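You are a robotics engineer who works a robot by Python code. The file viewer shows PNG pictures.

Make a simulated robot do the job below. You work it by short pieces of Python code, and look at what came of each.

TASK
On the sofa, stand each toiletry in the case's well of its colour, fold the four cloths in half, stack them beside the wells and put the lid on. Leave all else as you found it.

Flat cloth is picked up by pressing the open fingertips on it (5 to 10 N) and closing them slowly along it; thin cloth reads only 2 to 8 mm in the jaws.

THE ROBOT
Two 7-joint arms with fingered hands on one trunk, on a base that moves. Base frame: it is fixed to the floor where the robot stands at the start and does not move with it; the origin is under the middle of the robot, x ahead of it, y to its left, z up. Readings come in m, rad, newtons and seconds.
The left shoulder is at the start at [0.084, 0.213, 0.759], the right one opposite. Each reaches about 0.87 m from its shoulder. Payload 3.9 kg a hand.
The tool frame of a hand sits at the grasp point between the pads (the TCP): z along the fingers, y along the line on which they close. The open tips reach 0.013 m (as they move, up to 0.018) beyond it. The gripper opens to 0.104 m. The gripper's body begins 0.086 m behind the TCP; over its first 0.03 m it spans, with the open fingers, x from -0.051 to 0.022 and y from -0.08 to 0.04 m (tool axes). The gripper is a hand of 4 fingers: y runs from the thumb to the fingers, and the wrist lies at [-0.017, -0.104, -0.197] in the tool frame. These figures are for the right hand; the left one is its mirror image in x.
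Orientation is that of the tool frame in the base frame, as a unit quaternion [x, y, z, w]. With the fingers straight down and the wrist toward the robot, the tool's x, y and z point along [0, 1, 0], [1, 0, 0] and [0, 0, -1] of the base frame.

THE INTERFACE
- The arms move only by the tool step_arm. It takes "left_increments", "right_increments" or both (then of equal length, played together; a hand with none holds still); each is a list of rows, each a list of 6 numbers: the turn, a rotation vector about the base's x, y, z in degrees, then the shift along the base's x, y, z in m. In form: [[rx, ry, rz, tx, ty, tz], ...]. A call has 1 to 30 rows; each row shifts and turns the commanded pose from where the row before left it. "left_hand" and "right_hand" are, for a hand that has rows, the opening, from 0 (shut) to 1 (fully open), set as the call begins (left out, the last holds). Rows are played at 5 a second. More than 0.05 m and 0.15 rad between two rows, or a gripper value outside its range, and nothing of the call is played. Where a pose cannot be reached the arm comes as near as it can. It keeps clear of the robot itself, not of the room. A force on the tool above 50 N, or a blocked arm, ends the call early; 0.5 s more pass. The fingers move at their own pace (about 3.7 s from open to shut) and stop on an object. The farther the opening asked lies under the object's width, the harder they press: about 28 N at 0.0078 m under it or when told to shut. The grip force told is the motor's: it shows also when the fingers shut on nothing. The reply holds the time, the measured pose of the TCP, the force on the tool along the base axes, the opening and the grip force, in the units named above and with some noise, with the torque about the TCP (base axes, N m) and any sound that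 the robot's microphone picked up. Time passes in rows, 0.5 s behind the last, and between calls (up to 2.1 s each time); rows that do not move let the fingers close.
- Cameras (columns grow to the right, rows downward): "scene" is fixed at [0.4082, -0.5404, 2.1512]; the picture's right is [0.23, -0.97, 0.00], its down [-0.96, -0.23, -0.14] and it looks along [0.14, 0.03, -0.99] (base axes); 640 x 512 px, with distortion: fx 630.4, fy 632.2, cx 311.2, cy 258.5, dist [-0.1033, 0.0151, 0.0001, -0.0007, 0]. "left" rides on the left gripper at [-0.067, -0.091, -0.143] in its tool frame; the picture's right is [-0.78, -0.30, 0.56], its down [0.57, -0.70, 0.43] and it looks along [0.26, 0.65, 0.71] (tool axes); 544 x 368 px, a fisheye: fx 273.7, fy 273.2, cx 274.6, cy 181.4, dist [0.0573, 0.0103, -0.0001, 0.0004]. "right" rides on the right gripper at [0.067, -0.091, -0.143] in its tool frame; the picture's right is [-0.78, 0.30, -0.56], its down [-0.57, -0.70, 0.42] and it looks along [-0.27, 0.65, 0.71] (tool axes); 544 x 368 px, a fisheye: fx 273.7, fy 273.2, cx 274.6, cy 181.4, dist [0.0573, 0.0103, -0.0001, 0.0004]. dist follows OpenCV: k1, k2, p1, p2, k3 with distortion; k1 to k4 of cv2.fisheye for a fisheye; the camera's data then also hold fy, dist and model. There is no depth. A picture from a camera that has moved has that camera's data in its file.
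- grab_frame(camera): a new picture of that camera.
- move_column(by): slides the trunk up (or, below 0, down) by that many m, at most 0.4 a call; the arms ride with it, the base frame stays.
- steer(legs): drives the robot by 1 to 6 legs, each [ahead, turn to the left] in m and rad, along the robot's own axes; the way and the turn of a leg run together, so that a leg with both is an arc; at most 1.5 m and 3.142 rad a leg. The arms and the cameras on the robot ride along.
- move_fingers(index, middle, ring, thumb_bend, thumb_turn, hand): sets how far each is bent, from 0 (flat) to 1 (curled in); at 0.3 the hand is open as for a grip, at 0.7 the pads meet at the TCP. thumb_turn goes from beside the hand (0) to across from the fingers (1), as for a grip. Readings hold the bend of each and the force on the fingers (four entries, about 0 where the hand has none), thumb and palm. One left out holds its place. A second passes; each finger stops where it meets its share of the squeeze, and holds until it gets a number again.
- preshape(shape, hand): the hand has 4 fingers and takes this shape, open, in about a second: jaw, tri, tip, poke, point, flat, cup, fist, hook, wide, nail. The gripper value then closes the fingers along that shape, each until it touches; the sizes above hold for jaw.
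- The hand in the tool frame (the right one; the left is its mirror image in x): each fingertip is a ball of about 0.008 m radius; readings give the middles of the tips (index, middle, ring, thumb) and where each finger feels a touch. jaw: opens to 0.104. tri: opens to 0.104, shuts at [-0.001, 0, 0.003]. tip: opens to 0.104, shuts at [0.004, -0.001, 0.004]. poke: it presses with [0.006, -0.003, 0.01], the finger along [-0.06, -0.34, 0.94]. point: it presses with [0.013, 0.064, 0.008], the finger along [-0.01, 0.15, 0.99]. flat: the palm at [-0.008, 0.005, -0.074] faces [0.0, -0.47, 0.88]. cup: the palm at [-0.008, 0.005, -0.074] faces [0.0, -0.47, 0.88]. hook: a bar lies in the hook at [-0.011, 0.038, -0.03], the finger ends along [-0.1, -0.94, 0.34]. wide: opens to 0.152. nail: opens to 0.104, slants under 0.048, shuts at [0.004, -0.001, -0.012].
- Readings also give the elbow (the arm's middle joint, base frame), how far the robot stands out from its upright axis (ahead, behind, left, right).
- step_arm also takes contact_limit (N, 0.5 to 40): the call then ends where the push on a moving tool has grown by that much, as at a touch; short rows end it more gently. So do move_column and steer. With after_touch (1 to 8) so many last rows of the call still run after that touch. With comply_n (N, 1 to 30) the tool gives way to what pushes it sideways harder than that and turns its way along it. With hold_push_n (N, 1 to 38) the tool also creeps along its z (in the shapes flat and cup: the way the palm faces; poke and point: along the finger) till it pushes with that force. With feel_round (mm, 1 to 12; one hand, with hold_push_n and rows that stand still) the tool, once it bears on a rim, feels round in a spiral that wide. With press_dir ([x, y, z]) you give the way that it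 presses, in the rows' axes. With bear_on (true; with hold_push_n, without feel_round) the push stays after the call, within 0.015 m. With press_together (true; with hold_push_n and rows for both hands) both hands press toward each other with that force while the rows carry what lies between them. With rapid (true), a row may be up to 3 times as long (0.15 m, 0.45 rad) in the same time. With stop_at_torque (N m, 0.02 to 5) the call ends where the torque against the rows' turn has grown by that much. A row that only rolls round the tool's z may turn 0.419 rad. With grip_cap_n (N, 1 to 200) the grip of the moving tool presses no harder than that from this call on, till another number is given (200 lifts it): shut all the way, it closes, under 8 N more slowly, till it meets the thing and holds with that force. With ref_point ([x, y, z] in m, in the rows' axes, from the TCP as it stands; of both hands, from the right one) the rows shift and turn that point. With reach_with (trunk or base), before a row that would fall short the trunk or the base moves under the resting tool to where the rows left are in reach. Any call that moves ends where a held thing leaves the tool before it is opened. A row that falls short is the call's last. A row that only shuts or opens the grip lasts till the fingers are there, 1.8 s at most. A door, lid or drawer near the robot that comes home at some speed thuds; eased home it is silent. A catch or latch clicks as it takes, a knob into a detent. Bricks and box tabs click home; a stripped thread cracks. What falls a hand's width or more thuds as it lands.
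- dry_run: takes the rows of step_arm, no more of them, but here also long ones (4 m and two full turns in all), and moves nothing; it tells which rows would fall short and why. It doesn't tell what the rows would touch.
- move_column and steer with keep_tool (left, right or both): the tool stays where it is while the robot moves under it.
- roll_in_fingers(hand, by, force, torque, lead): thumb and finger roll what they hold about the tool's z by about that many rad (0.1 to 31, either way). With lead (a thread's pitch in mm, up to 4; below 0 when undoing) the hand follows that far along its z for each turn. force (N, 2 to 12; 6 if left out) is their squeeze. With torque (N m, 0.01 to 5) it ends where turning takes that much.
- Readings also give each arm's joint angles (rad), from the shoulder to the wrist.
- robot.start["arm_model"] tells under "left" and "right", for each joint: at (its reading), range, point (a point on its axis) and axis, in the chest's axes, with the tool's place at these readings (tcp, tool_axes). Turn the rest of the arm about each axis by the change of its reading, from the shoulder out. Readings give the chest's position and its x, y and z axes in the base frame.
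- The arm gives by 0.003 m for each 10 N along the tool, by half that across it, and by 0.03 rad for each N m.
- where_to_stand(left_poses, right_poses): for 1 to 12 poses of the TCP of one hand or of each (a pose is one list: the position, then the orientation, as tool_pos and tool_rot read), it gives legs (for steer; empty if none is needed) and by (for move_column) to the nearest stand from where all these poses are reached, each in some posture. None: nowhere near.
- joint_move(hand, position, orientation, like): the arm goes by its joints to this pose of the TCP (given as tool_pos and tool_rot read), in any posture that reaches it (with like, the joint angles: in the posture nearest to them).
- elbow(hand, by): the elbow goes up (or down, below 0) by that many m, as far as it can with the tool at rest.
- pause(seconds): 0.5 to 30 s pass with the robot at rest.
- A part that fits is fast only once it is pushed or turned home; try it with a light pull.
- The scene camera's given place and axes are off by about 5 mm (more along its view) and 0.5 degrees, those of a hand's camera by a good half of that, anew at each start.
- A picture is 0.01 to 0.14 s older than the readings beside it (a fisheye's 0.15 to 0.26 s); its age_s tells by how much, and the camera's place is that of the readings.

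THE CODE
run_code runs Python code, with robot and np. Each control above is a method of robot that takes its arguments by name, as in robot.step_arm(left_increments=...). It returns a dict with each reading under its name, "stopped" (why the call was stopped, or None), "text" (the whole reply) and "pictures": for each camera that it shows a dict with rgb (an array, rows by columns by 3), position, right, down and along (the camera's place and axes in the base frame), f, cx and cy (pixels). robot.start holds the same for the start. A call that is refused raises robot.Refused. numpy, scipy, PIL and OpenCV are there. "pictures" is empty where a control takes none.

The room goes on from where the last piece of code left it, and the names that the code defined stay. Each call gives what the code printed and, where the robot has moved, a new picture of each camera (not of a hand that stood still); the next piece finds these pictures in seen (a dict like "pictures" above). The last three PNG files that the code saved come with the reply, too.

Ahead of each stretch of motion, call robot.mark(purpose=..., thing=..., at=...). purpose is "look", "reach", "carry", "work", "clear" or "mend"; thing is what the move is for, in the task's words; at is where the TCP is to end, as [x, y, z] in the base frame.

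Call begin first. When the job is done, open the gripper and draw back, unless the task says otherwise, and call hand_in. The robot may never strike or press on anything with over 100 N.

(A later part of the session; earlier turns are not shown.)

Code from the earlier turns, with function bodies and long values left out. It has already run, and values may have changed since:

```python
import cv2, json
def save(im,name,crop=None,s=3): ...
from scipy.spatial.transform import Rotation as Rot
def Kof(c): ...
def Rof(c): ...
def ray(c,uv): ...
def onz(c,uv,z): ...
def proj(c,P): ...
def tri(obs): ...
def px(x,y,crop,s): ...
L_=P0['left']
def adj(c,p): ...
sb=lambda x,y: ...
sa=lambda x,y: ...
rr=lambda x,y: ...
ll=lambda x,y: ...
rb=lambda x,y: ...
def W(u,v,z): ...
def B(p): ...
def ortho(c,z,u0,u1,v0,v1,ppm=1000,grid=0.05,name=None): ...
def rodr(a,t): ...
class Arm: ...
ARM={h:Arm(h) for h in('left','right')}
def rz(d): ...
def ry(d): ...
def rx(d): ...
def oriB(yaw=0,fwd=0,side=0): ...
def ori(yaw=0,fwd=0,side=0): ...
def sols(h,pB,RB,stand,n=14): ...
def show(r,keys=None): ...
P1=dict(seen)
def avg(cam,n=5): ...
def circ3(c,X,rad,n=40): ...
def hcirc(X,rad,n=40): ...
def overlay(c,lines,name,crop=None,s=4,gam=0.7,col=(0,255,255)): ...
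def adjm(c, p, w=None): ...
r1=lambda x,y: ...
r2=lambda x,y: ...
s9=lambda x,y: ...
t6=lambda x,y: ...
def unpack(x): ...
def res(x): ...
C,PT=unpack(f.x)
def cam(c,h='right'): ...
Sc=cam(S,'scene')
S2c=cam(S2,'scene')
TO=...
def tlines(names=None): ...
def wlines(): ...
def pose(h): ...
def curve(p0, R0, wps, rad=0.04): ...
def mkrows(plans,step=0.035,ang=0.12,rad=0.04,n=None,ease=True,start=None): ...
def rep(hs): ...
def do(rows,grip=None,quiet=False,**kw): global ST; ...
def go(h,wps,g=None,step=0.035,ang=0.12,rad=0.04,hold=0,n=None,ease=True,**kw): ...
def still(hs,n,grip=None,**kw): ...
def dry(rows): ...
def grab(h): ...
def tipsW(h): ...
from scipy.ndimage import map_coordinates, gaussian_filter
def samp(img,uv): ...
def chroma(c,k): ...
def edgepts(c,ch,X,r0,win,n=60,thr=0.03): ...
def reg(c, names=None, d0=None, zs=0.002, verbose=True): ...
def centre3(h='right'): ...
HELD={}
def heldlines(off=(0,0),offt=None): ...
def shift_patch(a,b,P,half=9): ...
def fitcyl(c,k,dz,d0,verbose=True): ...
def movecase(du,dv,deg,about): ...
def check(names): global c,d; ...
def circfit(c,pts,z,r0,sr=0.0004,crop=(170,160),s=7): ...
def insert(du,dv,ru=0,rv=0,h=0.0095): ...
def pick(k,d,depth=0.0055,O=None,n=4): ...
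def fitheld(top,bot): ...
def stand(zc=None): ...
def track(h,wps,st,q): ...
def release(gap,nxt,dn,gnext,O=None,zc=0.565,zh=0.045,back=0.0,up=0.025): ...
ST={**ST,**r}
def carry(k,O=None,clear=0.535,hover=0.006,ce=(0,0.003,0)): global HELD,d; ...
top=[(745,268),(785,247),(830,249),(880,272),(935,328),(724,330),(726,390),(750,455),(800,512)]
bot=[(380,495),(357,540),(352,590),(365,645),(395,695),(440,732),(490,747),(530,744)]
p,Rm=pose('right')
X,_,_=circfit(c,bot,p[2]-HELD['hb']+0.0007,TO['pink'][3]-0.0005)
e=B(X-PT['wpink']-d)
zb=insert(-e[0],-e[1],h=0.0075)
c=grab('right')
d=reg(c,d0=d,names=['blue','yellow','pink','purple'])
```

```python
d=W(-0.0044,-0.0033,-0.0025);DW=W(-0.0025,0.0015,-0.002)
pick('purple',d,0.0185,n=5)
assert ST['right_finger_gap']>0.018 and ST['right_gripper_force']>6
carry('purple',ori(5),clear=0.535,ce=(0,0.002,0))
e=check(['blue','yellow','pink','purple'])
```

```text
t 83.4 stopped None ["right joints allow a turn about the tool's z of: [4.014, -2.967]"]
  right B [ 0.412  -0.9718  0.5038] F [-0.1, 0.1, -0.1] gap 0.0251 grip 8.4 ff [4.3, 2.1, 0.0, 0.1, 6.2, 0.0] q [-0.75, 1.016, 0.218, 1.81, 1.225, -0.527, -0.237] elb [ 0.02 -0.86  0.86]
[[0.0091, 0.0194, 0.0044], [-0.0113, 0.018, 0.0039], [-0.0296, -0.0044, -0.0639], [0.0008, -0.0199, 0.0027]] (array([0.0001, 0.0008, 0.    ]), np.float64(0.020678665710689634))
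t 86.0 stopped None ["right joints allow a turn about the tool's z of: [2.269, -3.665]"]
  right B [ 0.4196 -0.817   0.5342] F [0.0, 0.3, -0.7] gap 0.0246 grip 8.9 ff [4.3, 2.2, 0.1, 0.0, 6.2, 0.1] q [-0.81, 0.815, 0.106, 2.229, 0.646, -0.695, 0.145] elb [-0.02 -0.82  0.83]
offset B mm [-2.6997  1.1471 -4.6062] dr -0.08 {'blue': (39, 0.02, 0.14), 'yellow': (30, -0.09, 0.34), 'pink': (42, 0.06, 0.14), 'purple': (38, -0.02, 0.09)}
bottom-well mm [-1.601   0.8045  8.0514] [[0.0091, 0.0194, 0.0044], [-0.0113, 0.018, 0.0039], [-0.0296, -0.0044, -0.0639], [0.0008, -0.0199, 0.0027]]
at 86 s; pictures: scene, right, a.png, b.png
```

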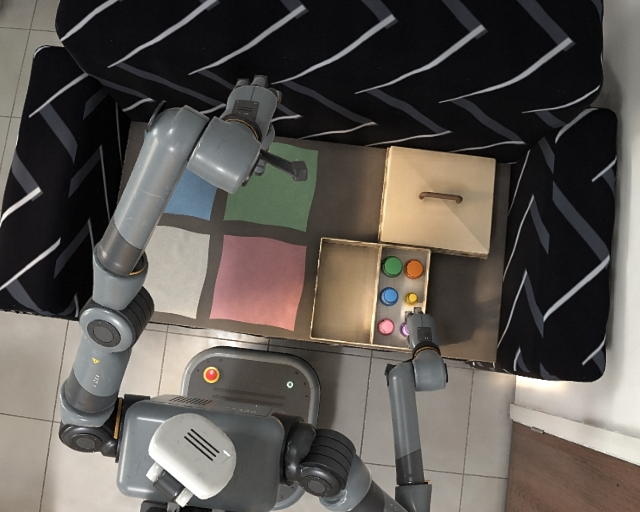

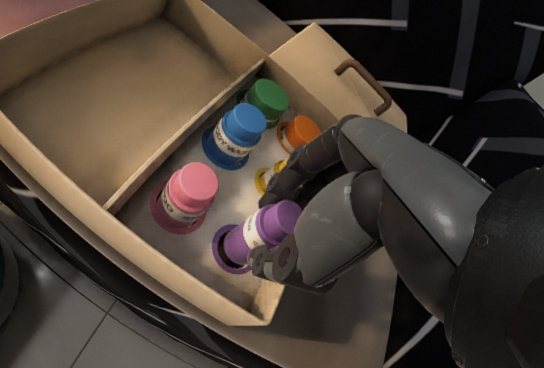

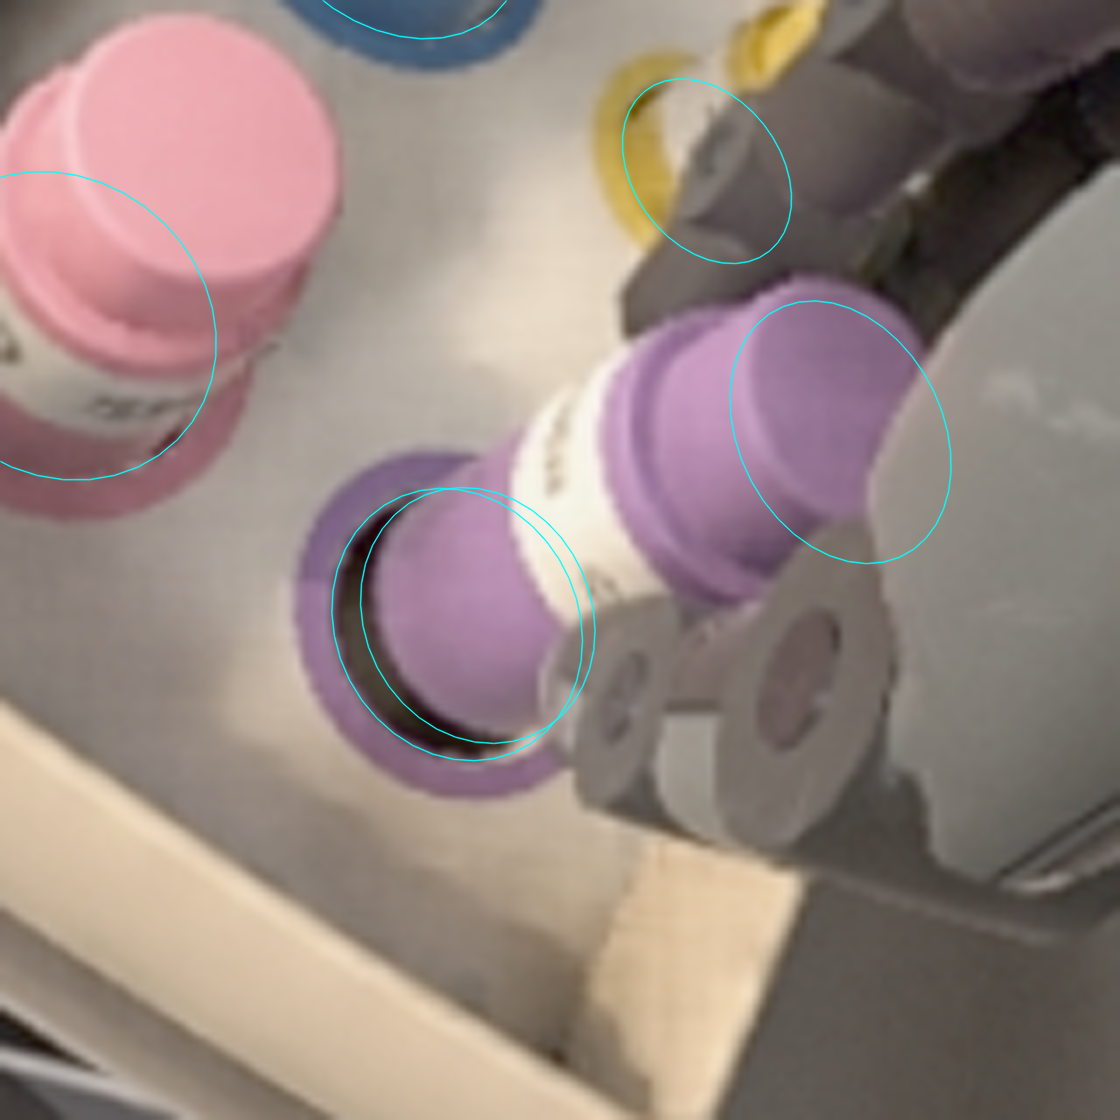

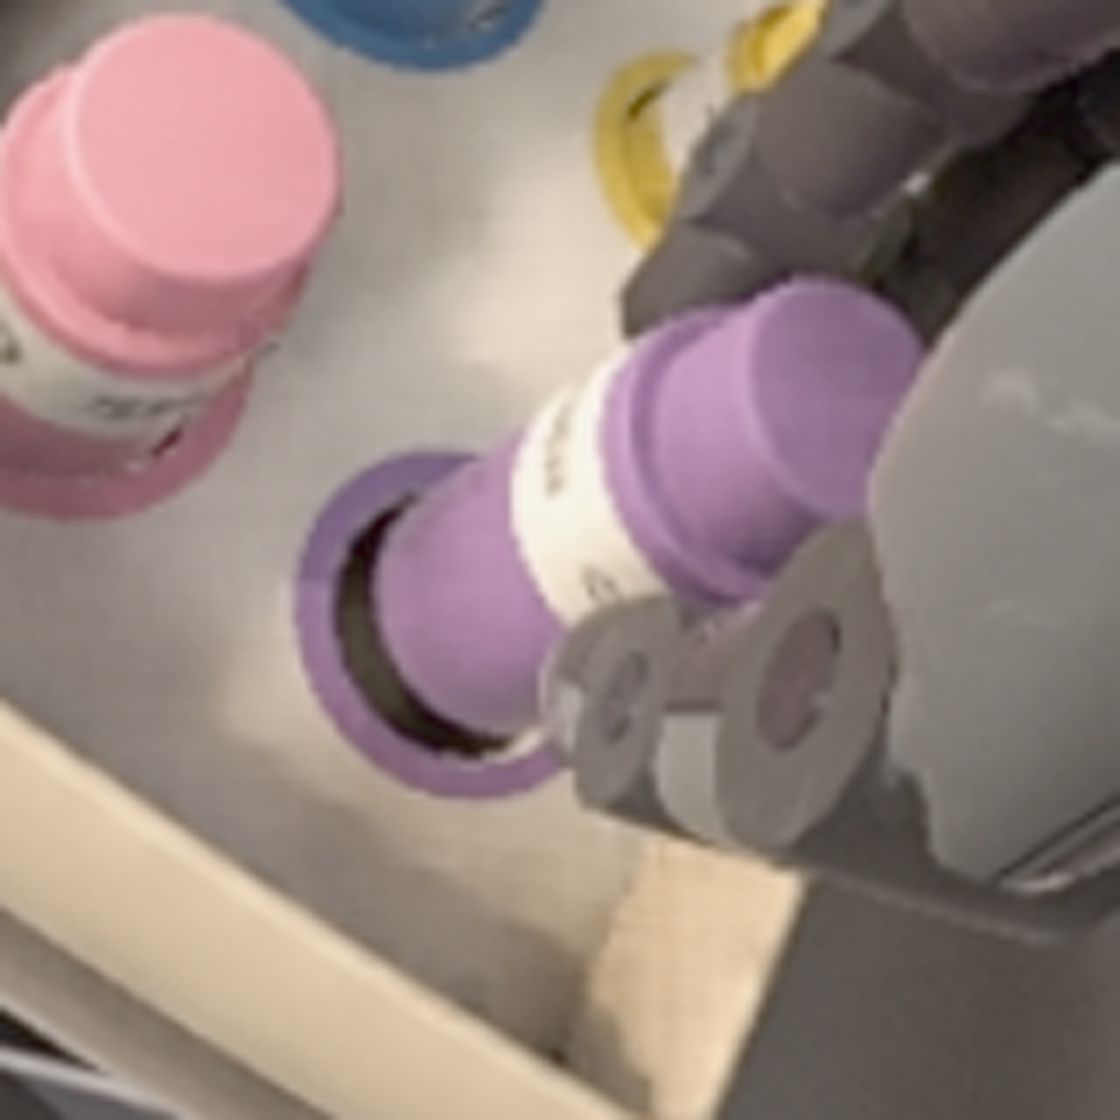

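```python
top=[(765,292),(800,277),(840,281),(885,303),(920,345),(745,340),(748,395),(770,452),(820,508)];bot=[(400,515),(380,550),(375,595),(387,645),(412,687),(450,720),(495,735)]
fitheld(top,bot)
p,Rm=pose('right');X,_,_=circfit(c,bot,p[2]-HELD['hb']+0.0005,TO['purple'][3]-0.0005);e=B(X-PT['wpurple']-d);print(e)
assert np.abs(e[:2]).max()<0.003
zb=insert(-e[0],-e[1],h=0.008)
assert zb<0.468
release(0.038,None,d,0.048,up=0.05,back=-0.001)
rep(['right','left'])
c=grab('right');overlay(c,[],'a.png',(60,40,360,340),4,0.6)
```

```text
-0.002 top [ 3.2  0.9 74.1] 11.4 0.21 bot [ 1.4 -0.8  6.1] 15.2 0.1 tcp [-2.4  0.6 56.4]
0 top [ 1.5  1.8 76.1] 11.3 0.21 bot [ 0.4 -0.2  8.1] 15.1 0.09 tcp [-2.4  0.6 56.4]
0.002 top [-0.1  2.7 78.1] 11.1 0.21 bot [-0.6  0.4 10.1] 15.0 0.08 tcp [-2.4  0.6 56.4]
[ 0.0001 -0.0001  0.0086]
t 88.2 stopped stopped in row 8 (right hand): the force on the tool changed by as much as was asked; the commanded pose now lies on the row's line, as far along as the tool got ["right joints allow a turn about the tool's z of: [1.396, -3.665]", "stopped in row 8 (right hand): the force on the tool changed by as much as was asked; the commanded pose now lies on the row's line, as far along as the tool got"]
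  right B [ 0.4197 -0.8172  0.5069] F [0.1, 0.6, -0.7] gap 0.0235 grip 9.8 ff [5.2, 3.1, 0.1, 0.0, 7.8, 0.0] q [-0.77, 0.787, 0.049, 2.154, 0.614, -0.651, 0.124] elb [-0.01 -0.82  0.81]
[[0.0091, 0.0194, 0.0044], [-0.0105, 0.0168, 0.0039], [-0.0296, -0.0044, -0.0639], [-0.0006, -0.0205, 0.0035]] bottom z 0.46320617175277695
  right B [ 0.4206 -0.817   0.5566] F [0.0, 0.4, -0.2] gap 0.0373 grip 0.1 ff [0.1, 0.1, 0.0, 0.1, 0.1, 0.0] q [-0.84, 0.841, 0.159, 2.283, 0.677, -0.726, 0.164] elb [-0.02 -0.83  0.84]
  left B [ 0.6607 -0.4649  1.2192] F [0.0, 0.0, 0.6] gap 0.1037 grip 0.1 ff [0.1, 0.0, 0.0, 0.0, 0.0, 0.0] q [2.389, 0.312, -1.239, 0.241, -1.627, 1.738, -2.7] elb [ 0.36 -0.28  1.2 ]
at 91 s; pictures: scene, right, a.png
```

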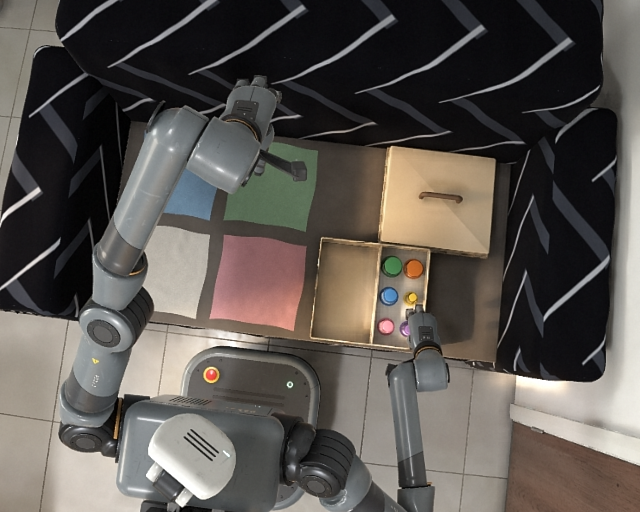

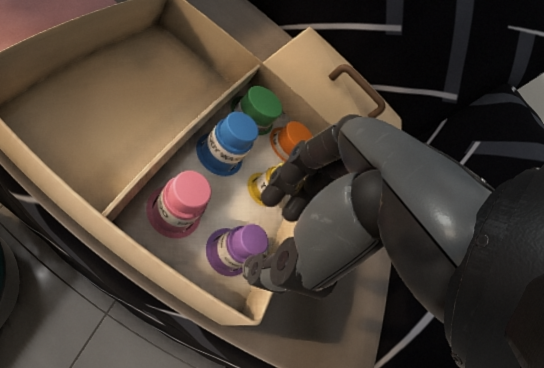

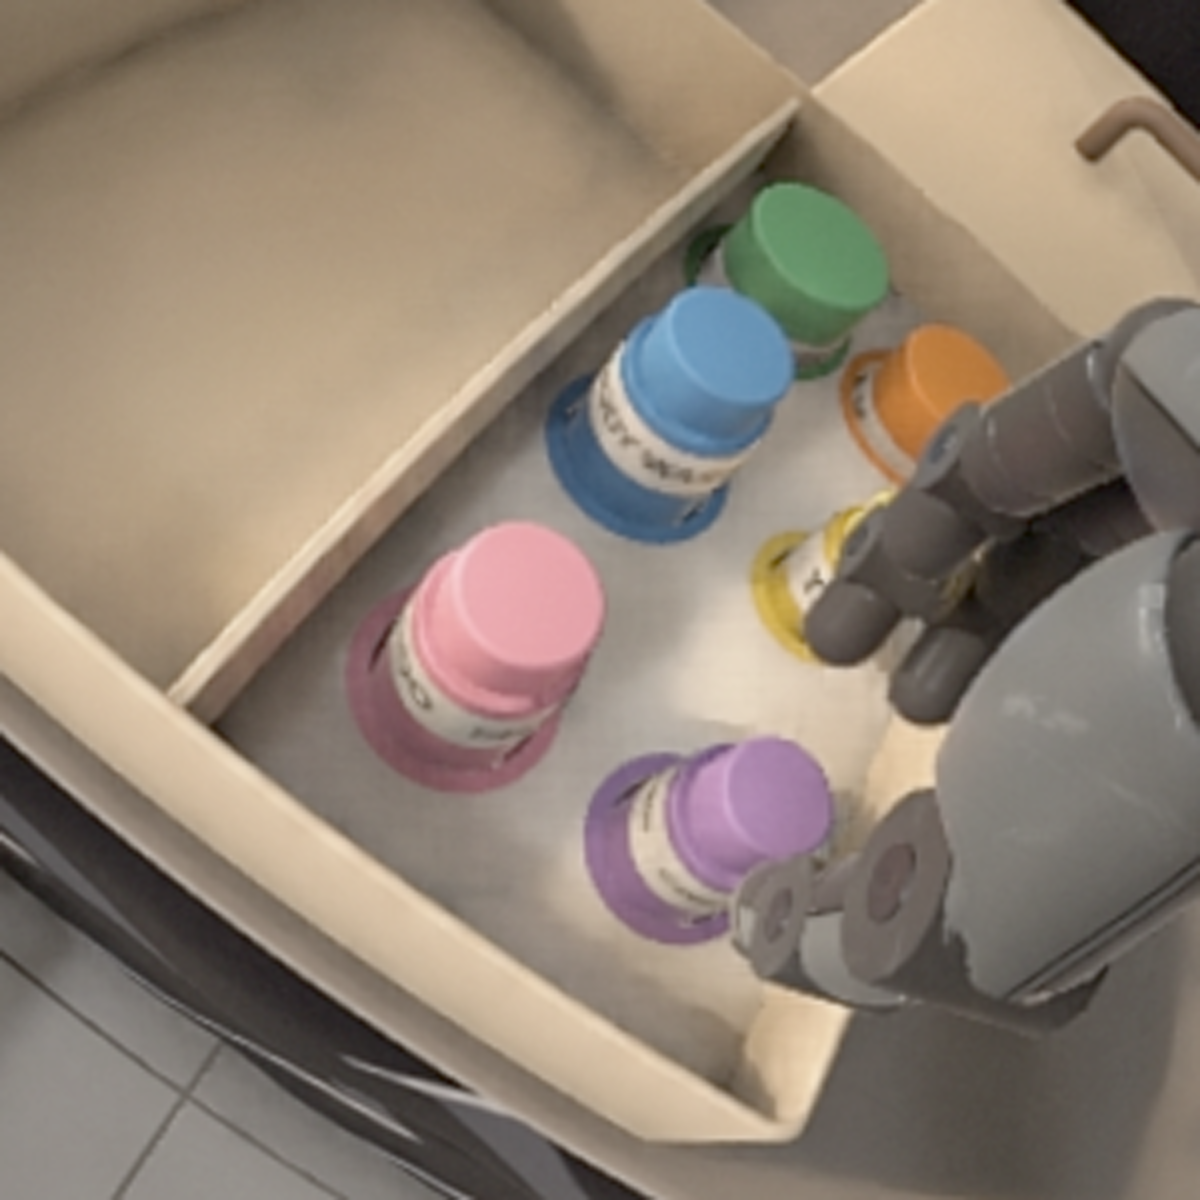

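```python
Lc=cam(L_,'left');L1c=cam(P1['left'],'left')
g=lambda c:{**c,'rgb':(255*(c['rgb']/255.)**0.45).astype(np.uint8)}
save(g(Sc)['rgb'],'a.png',(0,20,200,340),4)
save(g(Lc)['rgb'],'b.png',(130,150,400,368),5)
save(g(S2c)['rgb'],'c.png',(0,20,200,340),4)
def fam(h,pB,RB,st,n=40):
    s,b=sols(h,pB,RB,st,n);A=ARM[h];out=[]
    for q,el in s: out.append((np.minimum(q-A.rg[:,0],A.rg[:,1]-q).min(),q,el))
    return sorted(out,key=lambda a:-a[0]),b
for zc in(0.72,0.80):
  print(zc)
  for n,h,p,o in[('pink far','left',(0.57,-0.408,0.473),(-90,0)),('pink near','right',(0.435,-0.408,0.473),(90,0)),('blue far','left',(0.838,-0.145,0.473),(-85,20)),('blue near','right',(0.704,-0.145,0.473),(85,10)),('green far','left',(0.838,-0.408,0.473),(-85,22)),('case near','right',(0.435,-0.645,0.48),(90,0)),('case far','left',(0.57,-0.645,0.48),(-90,0))]:
    s,b=fam(h,p,oriB(*o),stand(zc),30);print(n,len(s),round(b,4))
    for m,q,el in s[:3]:print('    ',round(m,2),q.round(2),el.round(2))
```

```text
0.72
pink far 20 0.0
     0.81 [ 1.47  0.99 -1.64  1.68 -0.93  0.73  2.19] [ 0.41 -0.02  0.76]
     0.8 [ 1.57  0.99 -1.76  1.69 -0.82  0.67  2.12] [ 0.41 -0.03  0.78]
     0.7 [ 1.64  0.98 -1.87  1.7  -0.71  0.62  2.06] [ 0.41 -0.03  0.8 ]
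pink near 20 0.0
     0.38 [ 0.52  0.8  -0.6   2.14 -1.79  1.34  2.63] [ 0.32 -0.81  0.55]
     0.35 [ 1.34  1.22 -1.51  2.17 -1.33  0.67  2.61] [ 0.37 -0.83  0.76]
     0.34 [ 1.61  1.21 -1.82  2.18 -1.16  0.51  2.51] [ 0.38 -0.82  0.8 ]
blue far 22 0.0001
     0.77 [ 1.12  0.71 -0.66  0.81  1.67 -1.24 -1.5 ] [ 0.43 -0.06  0.67]
     0.73 [ 1.29  0.81 -1.13  0.77  2.11 -1.1  -1.57] [ 0.43 -0.05  0.71]
     0.68 [ 1.07  0.62 -0.42  0.8   1.45 -1.33 -1.5 ] [ 0.43 -0.07  0.65]
blue near 8 0.0001
     0.39 [ 1.49 -0.01 -1.2   0.82  1.51 -0.87 -0.5 ] [ 0.44 -0.51  0.69]
     0.39 [ 1.78 -0.01 -1.73  0.75  2.26 -0.65 -0.65] [ 0.44 -0.49  0.76]
     0.3 [ 1.55 -0.08 -1.49  0.34 -0.96  0.85  2.08] [ 0.43 -0.49  0.7 ]
green far 24 0.0
     0.89 [ 1.46  0.49 -1.37  0.94  1.94 -0.74 -1.07] [ 0.46 -0.15  0.72]
     0.77 [ 1.21  0.36 -0.82  0.94  1.38 -0.99 -1.03] [ 0.45 -0.16  0.65]
     0.71 [ 1.16  0.3  -0.68  0.93  1.25 -1.05 -1.05] [ 0.45 -0.17  0.64]
case near 20 0.0
     0.44 [-0.18  1.15  0.13  2.08 -1.36  1.47  1.95] [ 0.15 -0.89  0.6 ]
     0.43 [-0.22  1.31  0.09  2.08 -1.25  1.34  1.91] [ 0.15 -0.91  0.65]
     0.43 [-0.22  1.33  0.08  2.08 -1.23  1.32  1.91] [ 0.15 -0.91  0.65]
case far 15 0.0
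     0.65 [ 1.91  0.25 -1.75  1.42  2.21 -0.52 -0.34] [ 0.44 -0.25  0.82]
     0.57 [ 1.65  0.26 -1.64  1.09 -0.92  0.72  2.43] [ 0.46 -0.23  0.75]
     0.49 [ 1.94  0.22 -2.07  1.21 -0.17  0.51  2.07] [ 0.44 -0.26  0.82]
0.8
code5:23: RuntimeWarning: divide by zero encountered in scalar divide
  q=np.clip(q+dq*min(1,0.4/np.abs(dq).max()),lo,hi)
pink far 14 0.0
     0.74 [ 0.86  0.76 -1.01  1.54 -1.52  1.03  2.26] [ 0.38 -0.03  0.68]
     0.7 [ 0.62  0.54 -0.63  1.53 -1.84  1.31  2.23] [ 0.35 -0.06  0.61]
     0.61 [ 1.54  0.87 -1.96  1.63 -0.64  0.49  1.9 ] [ 0.43 -0.05  0.84]
pink near 12 0.0
     0.45 [ 1.39  1.1  -1.8   2.06 -1.36  0.44  2.54] [ 0.39 -0.81  0.83]
     0.43 [ 1.29  1.11 -1.68  2.06 -1.43  0.51  2.57] [ 0.39 -0.82  0.81]
     0.37 [ 0.07  0.31 -0.34  2.06 -2.25  1.63  2.23] [ 0.2  -0.7   0.52]
blue far 9 0.0002
     0.48 [ 1.11  0.53 -0.52  0.52  1.55 -1.2  -1.72] [ 0.44 -0.1   0.73]
     0.48 [ 1.15  0.58 -0.73  0.51  1.75 -1.16 -1.72] [ 0.44 -0.09  0.74]
     0.47 [ 1.1   0.47 -0.31  0.5   1.34 -1.25 -1.73] [ 0.44 -0.11  0.72]
blue near 7 0.0002
     0.24 [ 1.51 -0.16 -1.48  0.53  1.89 -0.7  -0.72] [ 0.42 -0.47  0.76]
     0.19 [ 1.6  -0.22 -1.71  0.43  2.25 -0.67 -0.83] [ 0.41 -0.46  0.77]
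     0.13 [ 1.31 -0.27 -0.78  0.49  1.11 -0.89 -0.76] [ 0.4  -0.46  0.72]
green far 23 0.0001
     0.72 [ 1.25  0.33 -1.12  0.76  1.69 -0.77 -1.19] [ 0.45 -0.18  0.73]
     0.68 [ 1.18  0.28 -0.9   0.76  1.47 -0.85 -1.18] [ 0.44 -0.18  0.71]
     0.55 [ 1.1   0.15 -0.53  0.72  1.12 -0.98 -1.25] [ 0.43 -0.21  0.69]
case near 16 0.0
     0.51 [-0.21  1.28 -0.13  2.   -1.33  1.19  1.79] [ 0.15 -0.9   0.71]
     0.43 [ 0.36  1.77 -0.96  2.08 -0.85  0.77  1.52] [ 0.2  -0.91  0.84]
     0.15 [-0.17  1.63 -0.18  2.37  1.95 -0.89 -1.07] [ 0.17 -0.91  0.81]
case far 15 0.0
     0.59 [ 1.66  0.19 -1.72  1.36  1.9  -0.51 -0.25] [ 0.46 -0.25  0.82]
     0.58 [ 1.69  0.18 -1.75  1.35  1.95 -0.48 -0.27] [ 0.45 -0.25  0.83]
     0.58 [ 1.69  0.18 -1.74  1.35  1.96 -0.48 -0.28] [ 0.45 -0.25  0.83]
at 91 s; pictures: a.png, b.png, c.png
```

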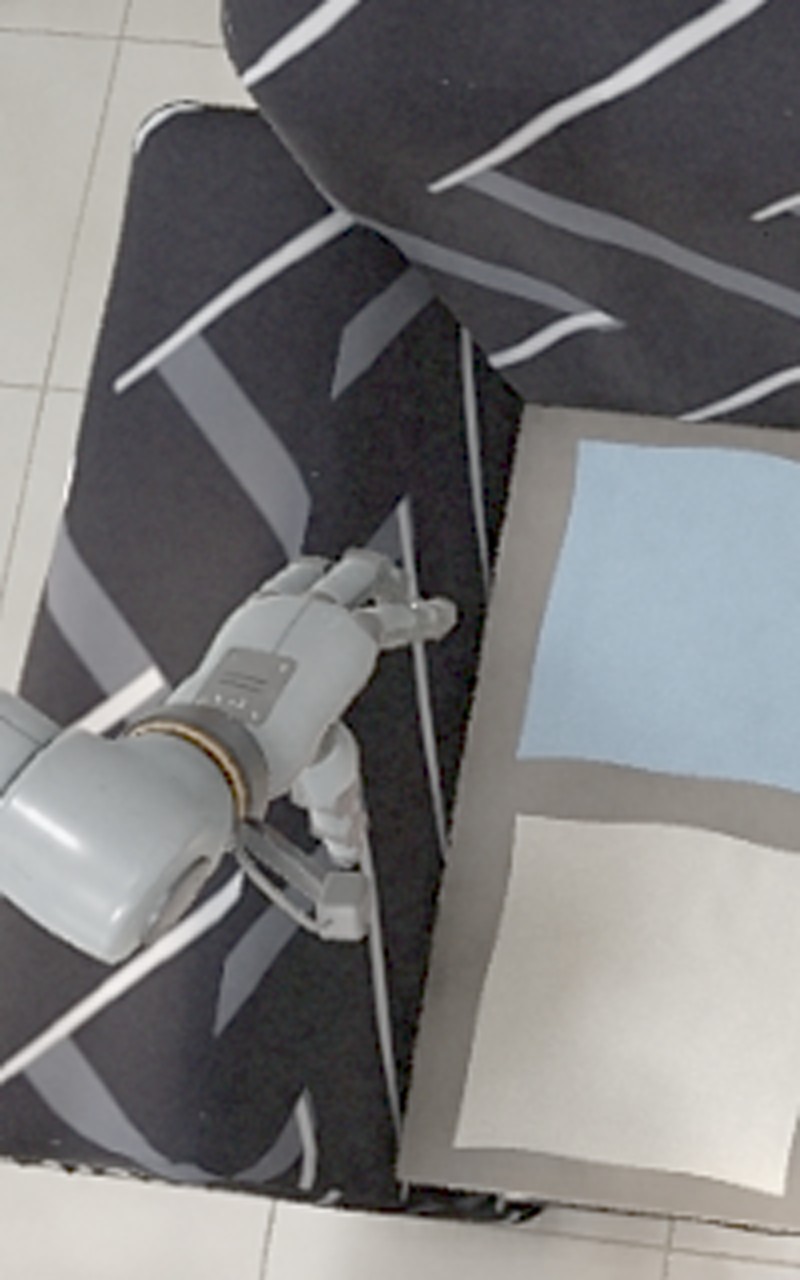

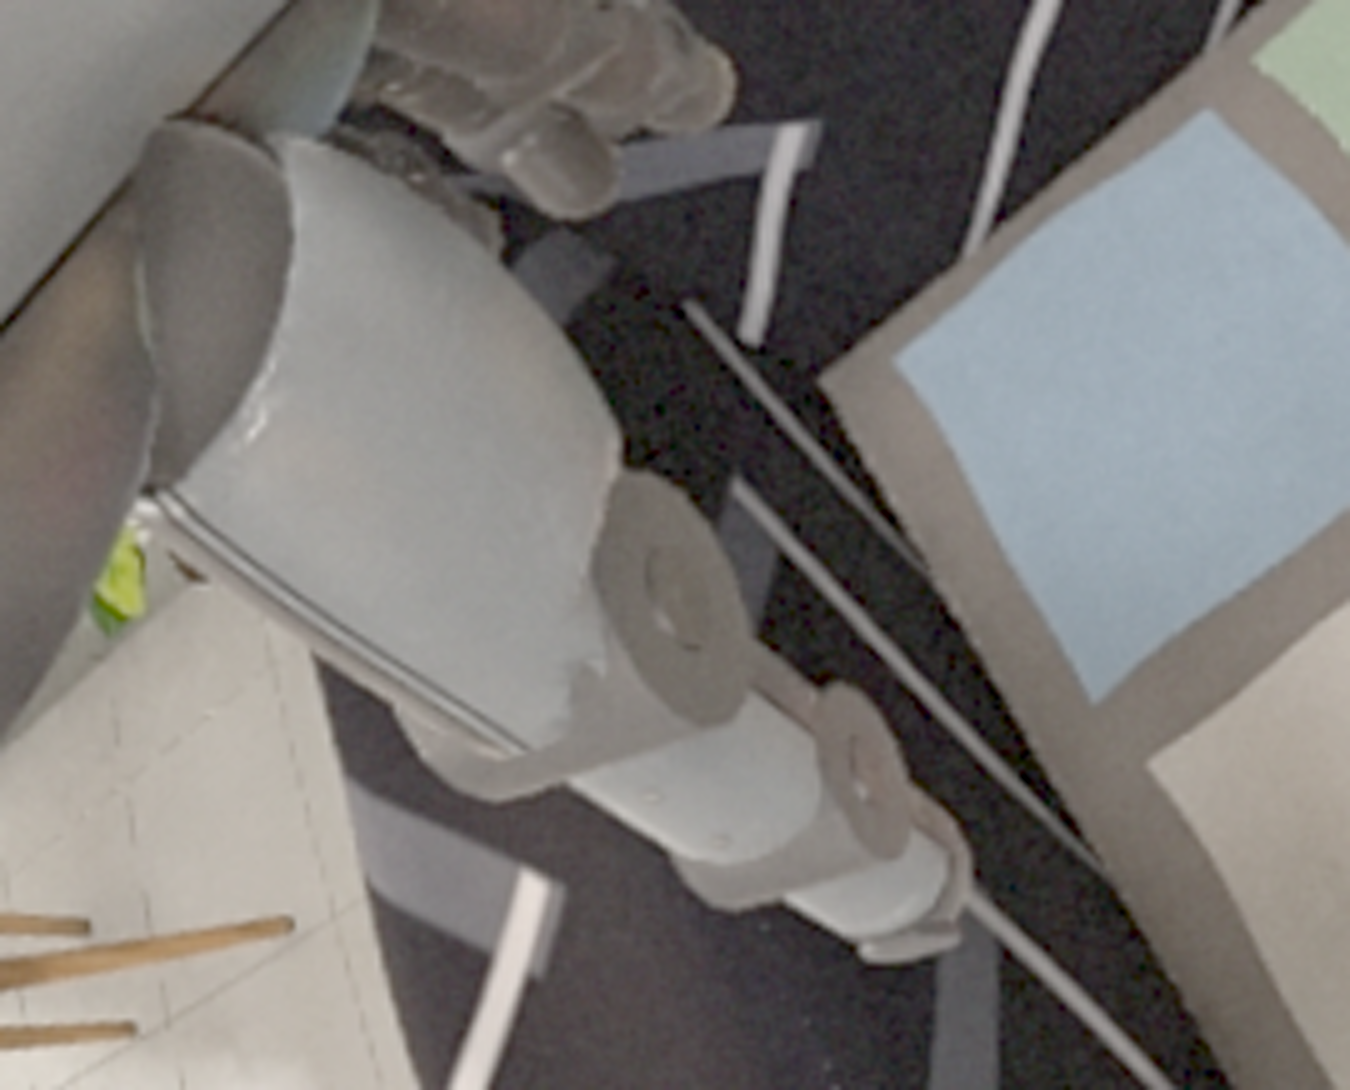

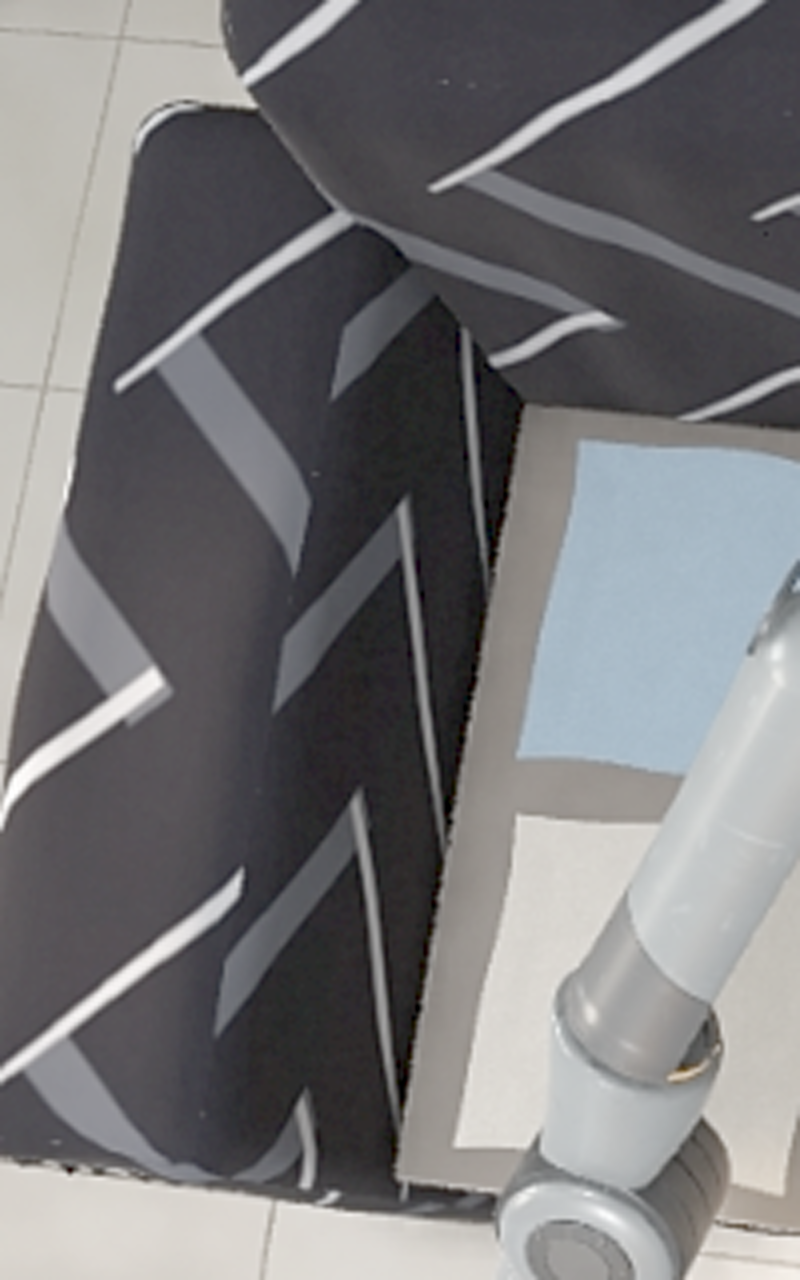

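```python
s4=lambda x,y:px(x,y,(0,20),4);l5=lambda x,y:px(x,y,(130,150),5)
for n,a,b in[('top',(157,668),(527,870)),('in1',(404,497),(737,480)),('in2',(465,328),(688,300)),('back',(607,313),(795,123))]:
    X,e=tri([(Sc,s4(*a)),(Lc,l5(*b))]);print(n,B(X),e)
for z in(0.7,0.72,0.75): print(z,B(onz(Sc,[s4(300,560),s4(245,880),s4(200,1100),s4(130,300),s4(20,700)],z)))
X,e=tri([(Sc,(393,16)),(Lc,(453,30))]);print(B(X),e)
X,e=tri([(Sc,(375,123)),(cam(P1['right']),(326,26))]);print(B(X),e)
```

```text
top [0.6297 0.0988 0.7508] [array([0., 0.]), array([-0.,  0.])]
in1 [0.7834 0.0197 0.6257] [array([0.3, 0.1]), array([-0.3,  0.2])]
in2 [0.9127 0.0154 0.5888] [array([0.2, 0.1]), array([-0.2,  0.1])]
back [ 0.9156 -0.0926  0.6355] [array([0.3, 0.2]), array([-0.3,  0.1])]
0.7 [[0.716  0.0478 0.7   ]
 [0.5195 0.0448 0.7   ]
 [0.3877 0.0483 0.7   ]
 [0.8684 0.1888 0.7   ]
 [0.6105 0.2057 0.7   ]]
0.72 [[0.7109 0.0391 0.72  ]
 [0.5171 0.0361 0.72  ]
 [0.3871 0.0396 0.72  ]
 [0.8612 0.1781 0.72  ]
 [0.6069 0.1948 0.72  ]]
0.75 [[0.7033 0.026  0.75  ]
 [0.5135 0.0231 0.75  ]
 [0.3863 0.0265 0.75  ]
 [0.8504 0.1621 0.75  ]
 [0.6014 0.1784 0.75  ]]
[ 1.1119 -0.7169  0.5893] [array([ 8.4, 46.3]), array([-35. , -16.1])]
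[ 0.9143 -0.7577  0.6368] [array([37.3,  5.8]), array([-32.8, -26.5])]
at 91 s; pictures: none, as the robot has not moved
```

```python
CH2={'pink':(1,-0.6,-0.2),'green':(-1,1,-0.3),'blue':(-1,0,1)}
def clothmask(c,k,u0,u1,v0,v1,z=0.46,ppm=1000):
    im=ortho(c,z,u0,u1,v0,v1,ppm,0).astype(float);im=gaussian_filter(im,(1,1,0))
    if k=='grey': m=im.sum(2)>gaussian_filter(im.sum(2),0).mean()*0+255
    else:
        n=(im+6)/(im+6).sum(2,keepdims=True)-np.array([0.355,0.33,0.315]);dd=np.array(CH2[k],float);dd-=dd.mean();dd/=np.linalg.norm(dd);a=n@dd
        m=a>0.5*np.percentile(a,70)
    n_,lab,st_,_=cv2.connectedComponentsWithStats(m.astype(np.uint8));m=lab==1+np.argmax(st_[1:,4])
    ii,jj=np.nonzero(m);return u1-(ii+.5)/ppm,v1-(jj+.5)/ppm
for k,box in dict(pink=(0.37,0.635,-0.54,-0.275),green=(0.64,0.905,-0.54,-0.275),blue=(0.64,0.905,-0.275,-0.01),grey=(0.37,0.635,-0.275,-0.01)).items():
    uu,vv=clothmask(Sc,k,*box);print(k,round(uu.mean(),4),round(vv.mean(),4),'area',len(uu)/1e6,[ (round(vv[abs(uu-x)<0.003].max(),4),round(vv[abs(uu-x)<0.003].min(),4)) for x in uu.mean()+np.array([-0.1,-0.067,0,0.067,0.1])])
OR=ori(90);OL=ori(-90)
rows=mkrows({'right':[(W(0.44,-0.76,0.60),ori(25)),(W(0.44,-0.50,0.60),ori(80)),(W(0.435,-0.408,0.54),OR)]})
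print(len(rows['right']));dry(rows)
print(robot.dry_run(right_increments=rows['right']).keys())
```

```text
pink 0.5036 -0.4126 area 0.05581 [(np.float64(-0.2895), np.float64(-0.5255)), (np.float64(-0.2915), np.float64(-0.5295)), (np.float64(-0.2945), np.float64(-0.5355)), (np.float64(-0.2985), np.float64(-0.5305)), (np.float64(-0.2975), np.float64(-0.5285))]
green 0.7751 -0.4094 area 0.053773 [(np.float64(-0.2905), np.float64(-0.5195)), (np.float64(-0.2915), np.float64(-0.5215)), (np.float64(-0.2935), np.float64(-0.5295)), (np.float64(-0.2975), np.float64(-0.5265)), (np.float64(-0.2955), np.float64(-0.5245))]
blue 0.7734 -0.1446 area 0.053601 [(np.float64(-0.0265), np.float64(-0.2545)), (np.float64(-0.0275), np.float64(-0.2565)), (np.float64(-0.0285), np.float64(-0.2645)), (np.float64(-0.0335), np.float64(-0.2615)), (np.float64(-0.0315), np.float64(-0.2595))]
grey 0.4979 -0.1534 area 0.056215 [(np.float64(-0.0295), np.float64(-0.2745)), (np.float64(-0.0305), np.float64(-0.2745)), (np.float64(-0.0325), np.float64(-0.2745)), (np.float64(-0.0365), np.float64(-0.2645)), (np.float64(-0.0355), np.float64(-0.2625))]
16
every row is in reach
right fingertips at the last pose, as now bent (base frame): [[0.465, -0.333, 0.536], [0.485, -0.331, 0.536], [0.507, -0.363, 0.594], [0.48, -0.386, 0.537]]
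dict_keys(['stopped', 'text', 'every row is in reach', 'right fingertips at the last pose, as now bent (base frame)', 'pictures'])
at 91 s; pictures: scene
```

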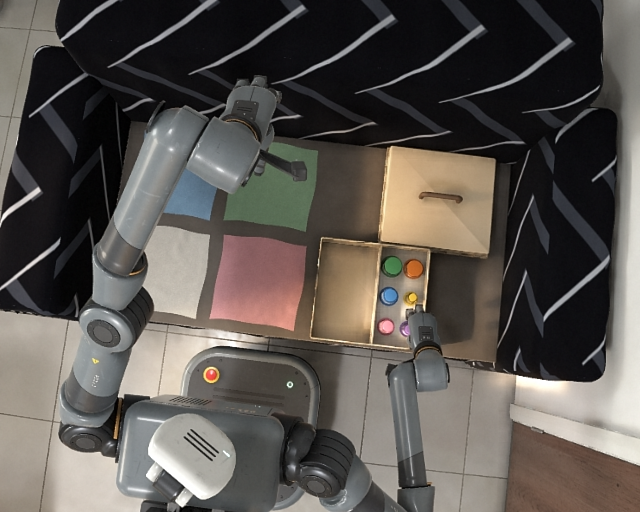

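```python
CL={'pink':(0.503,-0.411),'green':(0.774,-0.409),'blue':(0.773,-0.145),'grey':(0.502,-0.147)}
cu,cv=CL['pink'];SP=0.068
s,b=fam('left',(cu+SP,cv+0.02,0.66),oriB(-90),stand(),40)
s=[a for a in s if a[1][4]>0 and a[1][5]<0 and a[1][6]<0]
for m,q,el in s[:6]:print(round(m,2),q.round(2),el.round(2))
like=s[0][1]
robot.mark(purpose='reach',thing='pink cloth',at=list(W(cu+SP,cv,0.472)))
r=robot.preshape(shape='tri',hand='left');ST={**ST,**r}
r=robot.joint_move(hand='left',position=list(W(cu+SP,cv+0.02,0.66)),orientation=list(Rot.from_matrix(OL).as_quat()),like=list(like));ST={**ST,**r}
print(r['stopped'],r['time']);rep(['left'])
rows=mkrows({'right':[(W(0.43,-0.76,0.60),ori(25)),(W(0.43,-0.50,0.60),ori(80)),(W(cu-SP,cv,0.51),OR)],'left':[(W(cu+SP,cv,0.56),OL),(W(cu+SP,cv,0.51),OL)]})
dry(rows)
```

```text
0.55 [ 1.65  0.96 -1.83  1.96  2.06 -0.48 -0.63] [ 0.42 -0.04  1.04]
0.54 [ 1.56  0.98 -1.74  1.97  1.95 -0.53 -0.57] [ 0.41 -0.03  1.02]
0.54 [ 1.52  0.99 -1.7   1.98  1.91 -0.56 -0.55] [ 0.41 -0.02  1.01]
0.53 [ 0.53  0.49 -0.58  1.94  1.15 -1.47 -0.58] [ 0.33 -0.07  0.75]
0.53 [ 1.01  0.94 -1.15  1.98  1.56 -0.92 -0.46] [ 0.39 -0.    0.9 ]
0.53 [ 1.05  0.95 -1.19  1.98  1.58 -0.89 -0.46] [ 0.39 -0.    0.91]
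None 96.2
  left B [ 0.5711 -0.3903  0.6592] F [0.2, 0.0, -0.2] gap 0.1037 grip 0.1 ff [0.1, 0.0, 0.0, 0.1, 0.0, 0.0] q [1.602, 0.972, -1.782, 1.963, 2.009, -0.511, -0.602] elb [ 0.42 -0.03  1.03]
every row is in reach
left fingertips at the last pose, as now bent (base frame): [[0.606, -0.408, 0.508], [0.629, -0.406, 0.507], [0.641, -0.337, 0.565], [0.606, -0.288, 0.51]]
right fingertips at the last pose, as now bent (base frame): [[0.465, -0.336, 0.506], [0.485, -0.334, 0.507], [0.507, -0.366, 0.565], [0.48, -0.389, 0.507]]
at 96 s; pictures: scene, left
```

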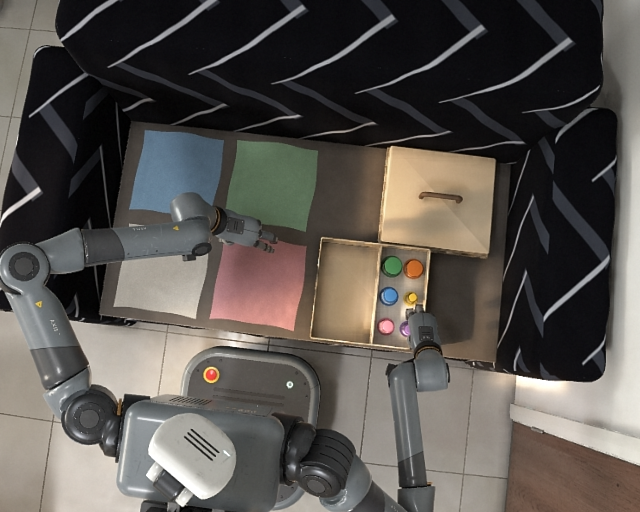

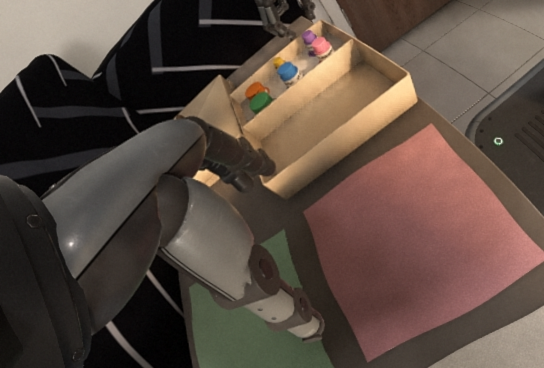

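```python
Lh=robot.grab_frame(camera='left')['pictures']['left'];LhST=dict(ST)
do(rows,{'left':0.6,'right':0.6})
def rect(u0,u1,v0,v1,z,n=12):
    cs=[(u0,v0),(u1,v0),(u1,v1),(u0,v1),(u0,v0)]
    return np.concatenate([np.linspace(W(*a,z),W(*b,z),n) for a,b in zip(cs[:-1],cs[1:])])
def cline(k): return np.concatenate([np.linspace(PT[k+a],PT[k+b],12) for a,b in(('FL','FR'),('FR','NR'),('NR','NL'),('NL','FL'))])
cl=grab('left');cr=grab('right')
overlay(cl,[cline('pink')]+[circ3(cl,t,0.008) for t in tipsW('left')],'a.png',(144,68,544,368),3.5,0.6)
overlay(cr,[cline('pink')]+[circ3(cr,t,0.008) for t in tipsW('right')],'b.png',(0,68,400,368),3.5,0.6)
print(ST['left_fingertips'],ST['right_fingertips'])
```

```text
t 99.8 stopped None ["left joints allow a turn about the tool's z of: [2.618, 0.0]", "right joints allow a turn about the tool's z of: [1.745, -1.396]"]
  right B [ 0.4351 -0.4116  0.5106] F [0.0, 0.2, -0.2] gap 0.0613 grip 0.1 ff [0.0, 0.0, 0.0, 0.0, 0.1, 0.1] q [0.19, 0.688, -0.925, 2.122, 0.869, -1.068, -0.55] elb [ 0.23 -0.79  0.73]
  left B [ 0.5709 -0.4117  0.5107] F [0.1, 0.1, 0.5] gap 0.0648 grip 0.1 ff [0.1, 0.0, 0.0, 0.1, 0.1, 0.1] q [1.368, 0.684, -1.876, 1.672, 1.892, -0.332, -0.67] elb [ 0.44 -0.08  0.94]
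[[-0.0094, 0.0385, 0.0038], [0.0114, 0.0391, 0.0037], [0.0295, -0.0074, -0.054], [-0.0002, -0.0402, 0.0022]] [[0.009, 0.0374, 0.0034], [-0.0119, 0.0396, 0.0044], [-0.0308, -0.0069, -0.0542], [0.0001, -0.0404, 0.0026]]
at 100 s; pictures: scene, right, left, a.png, b.png
```

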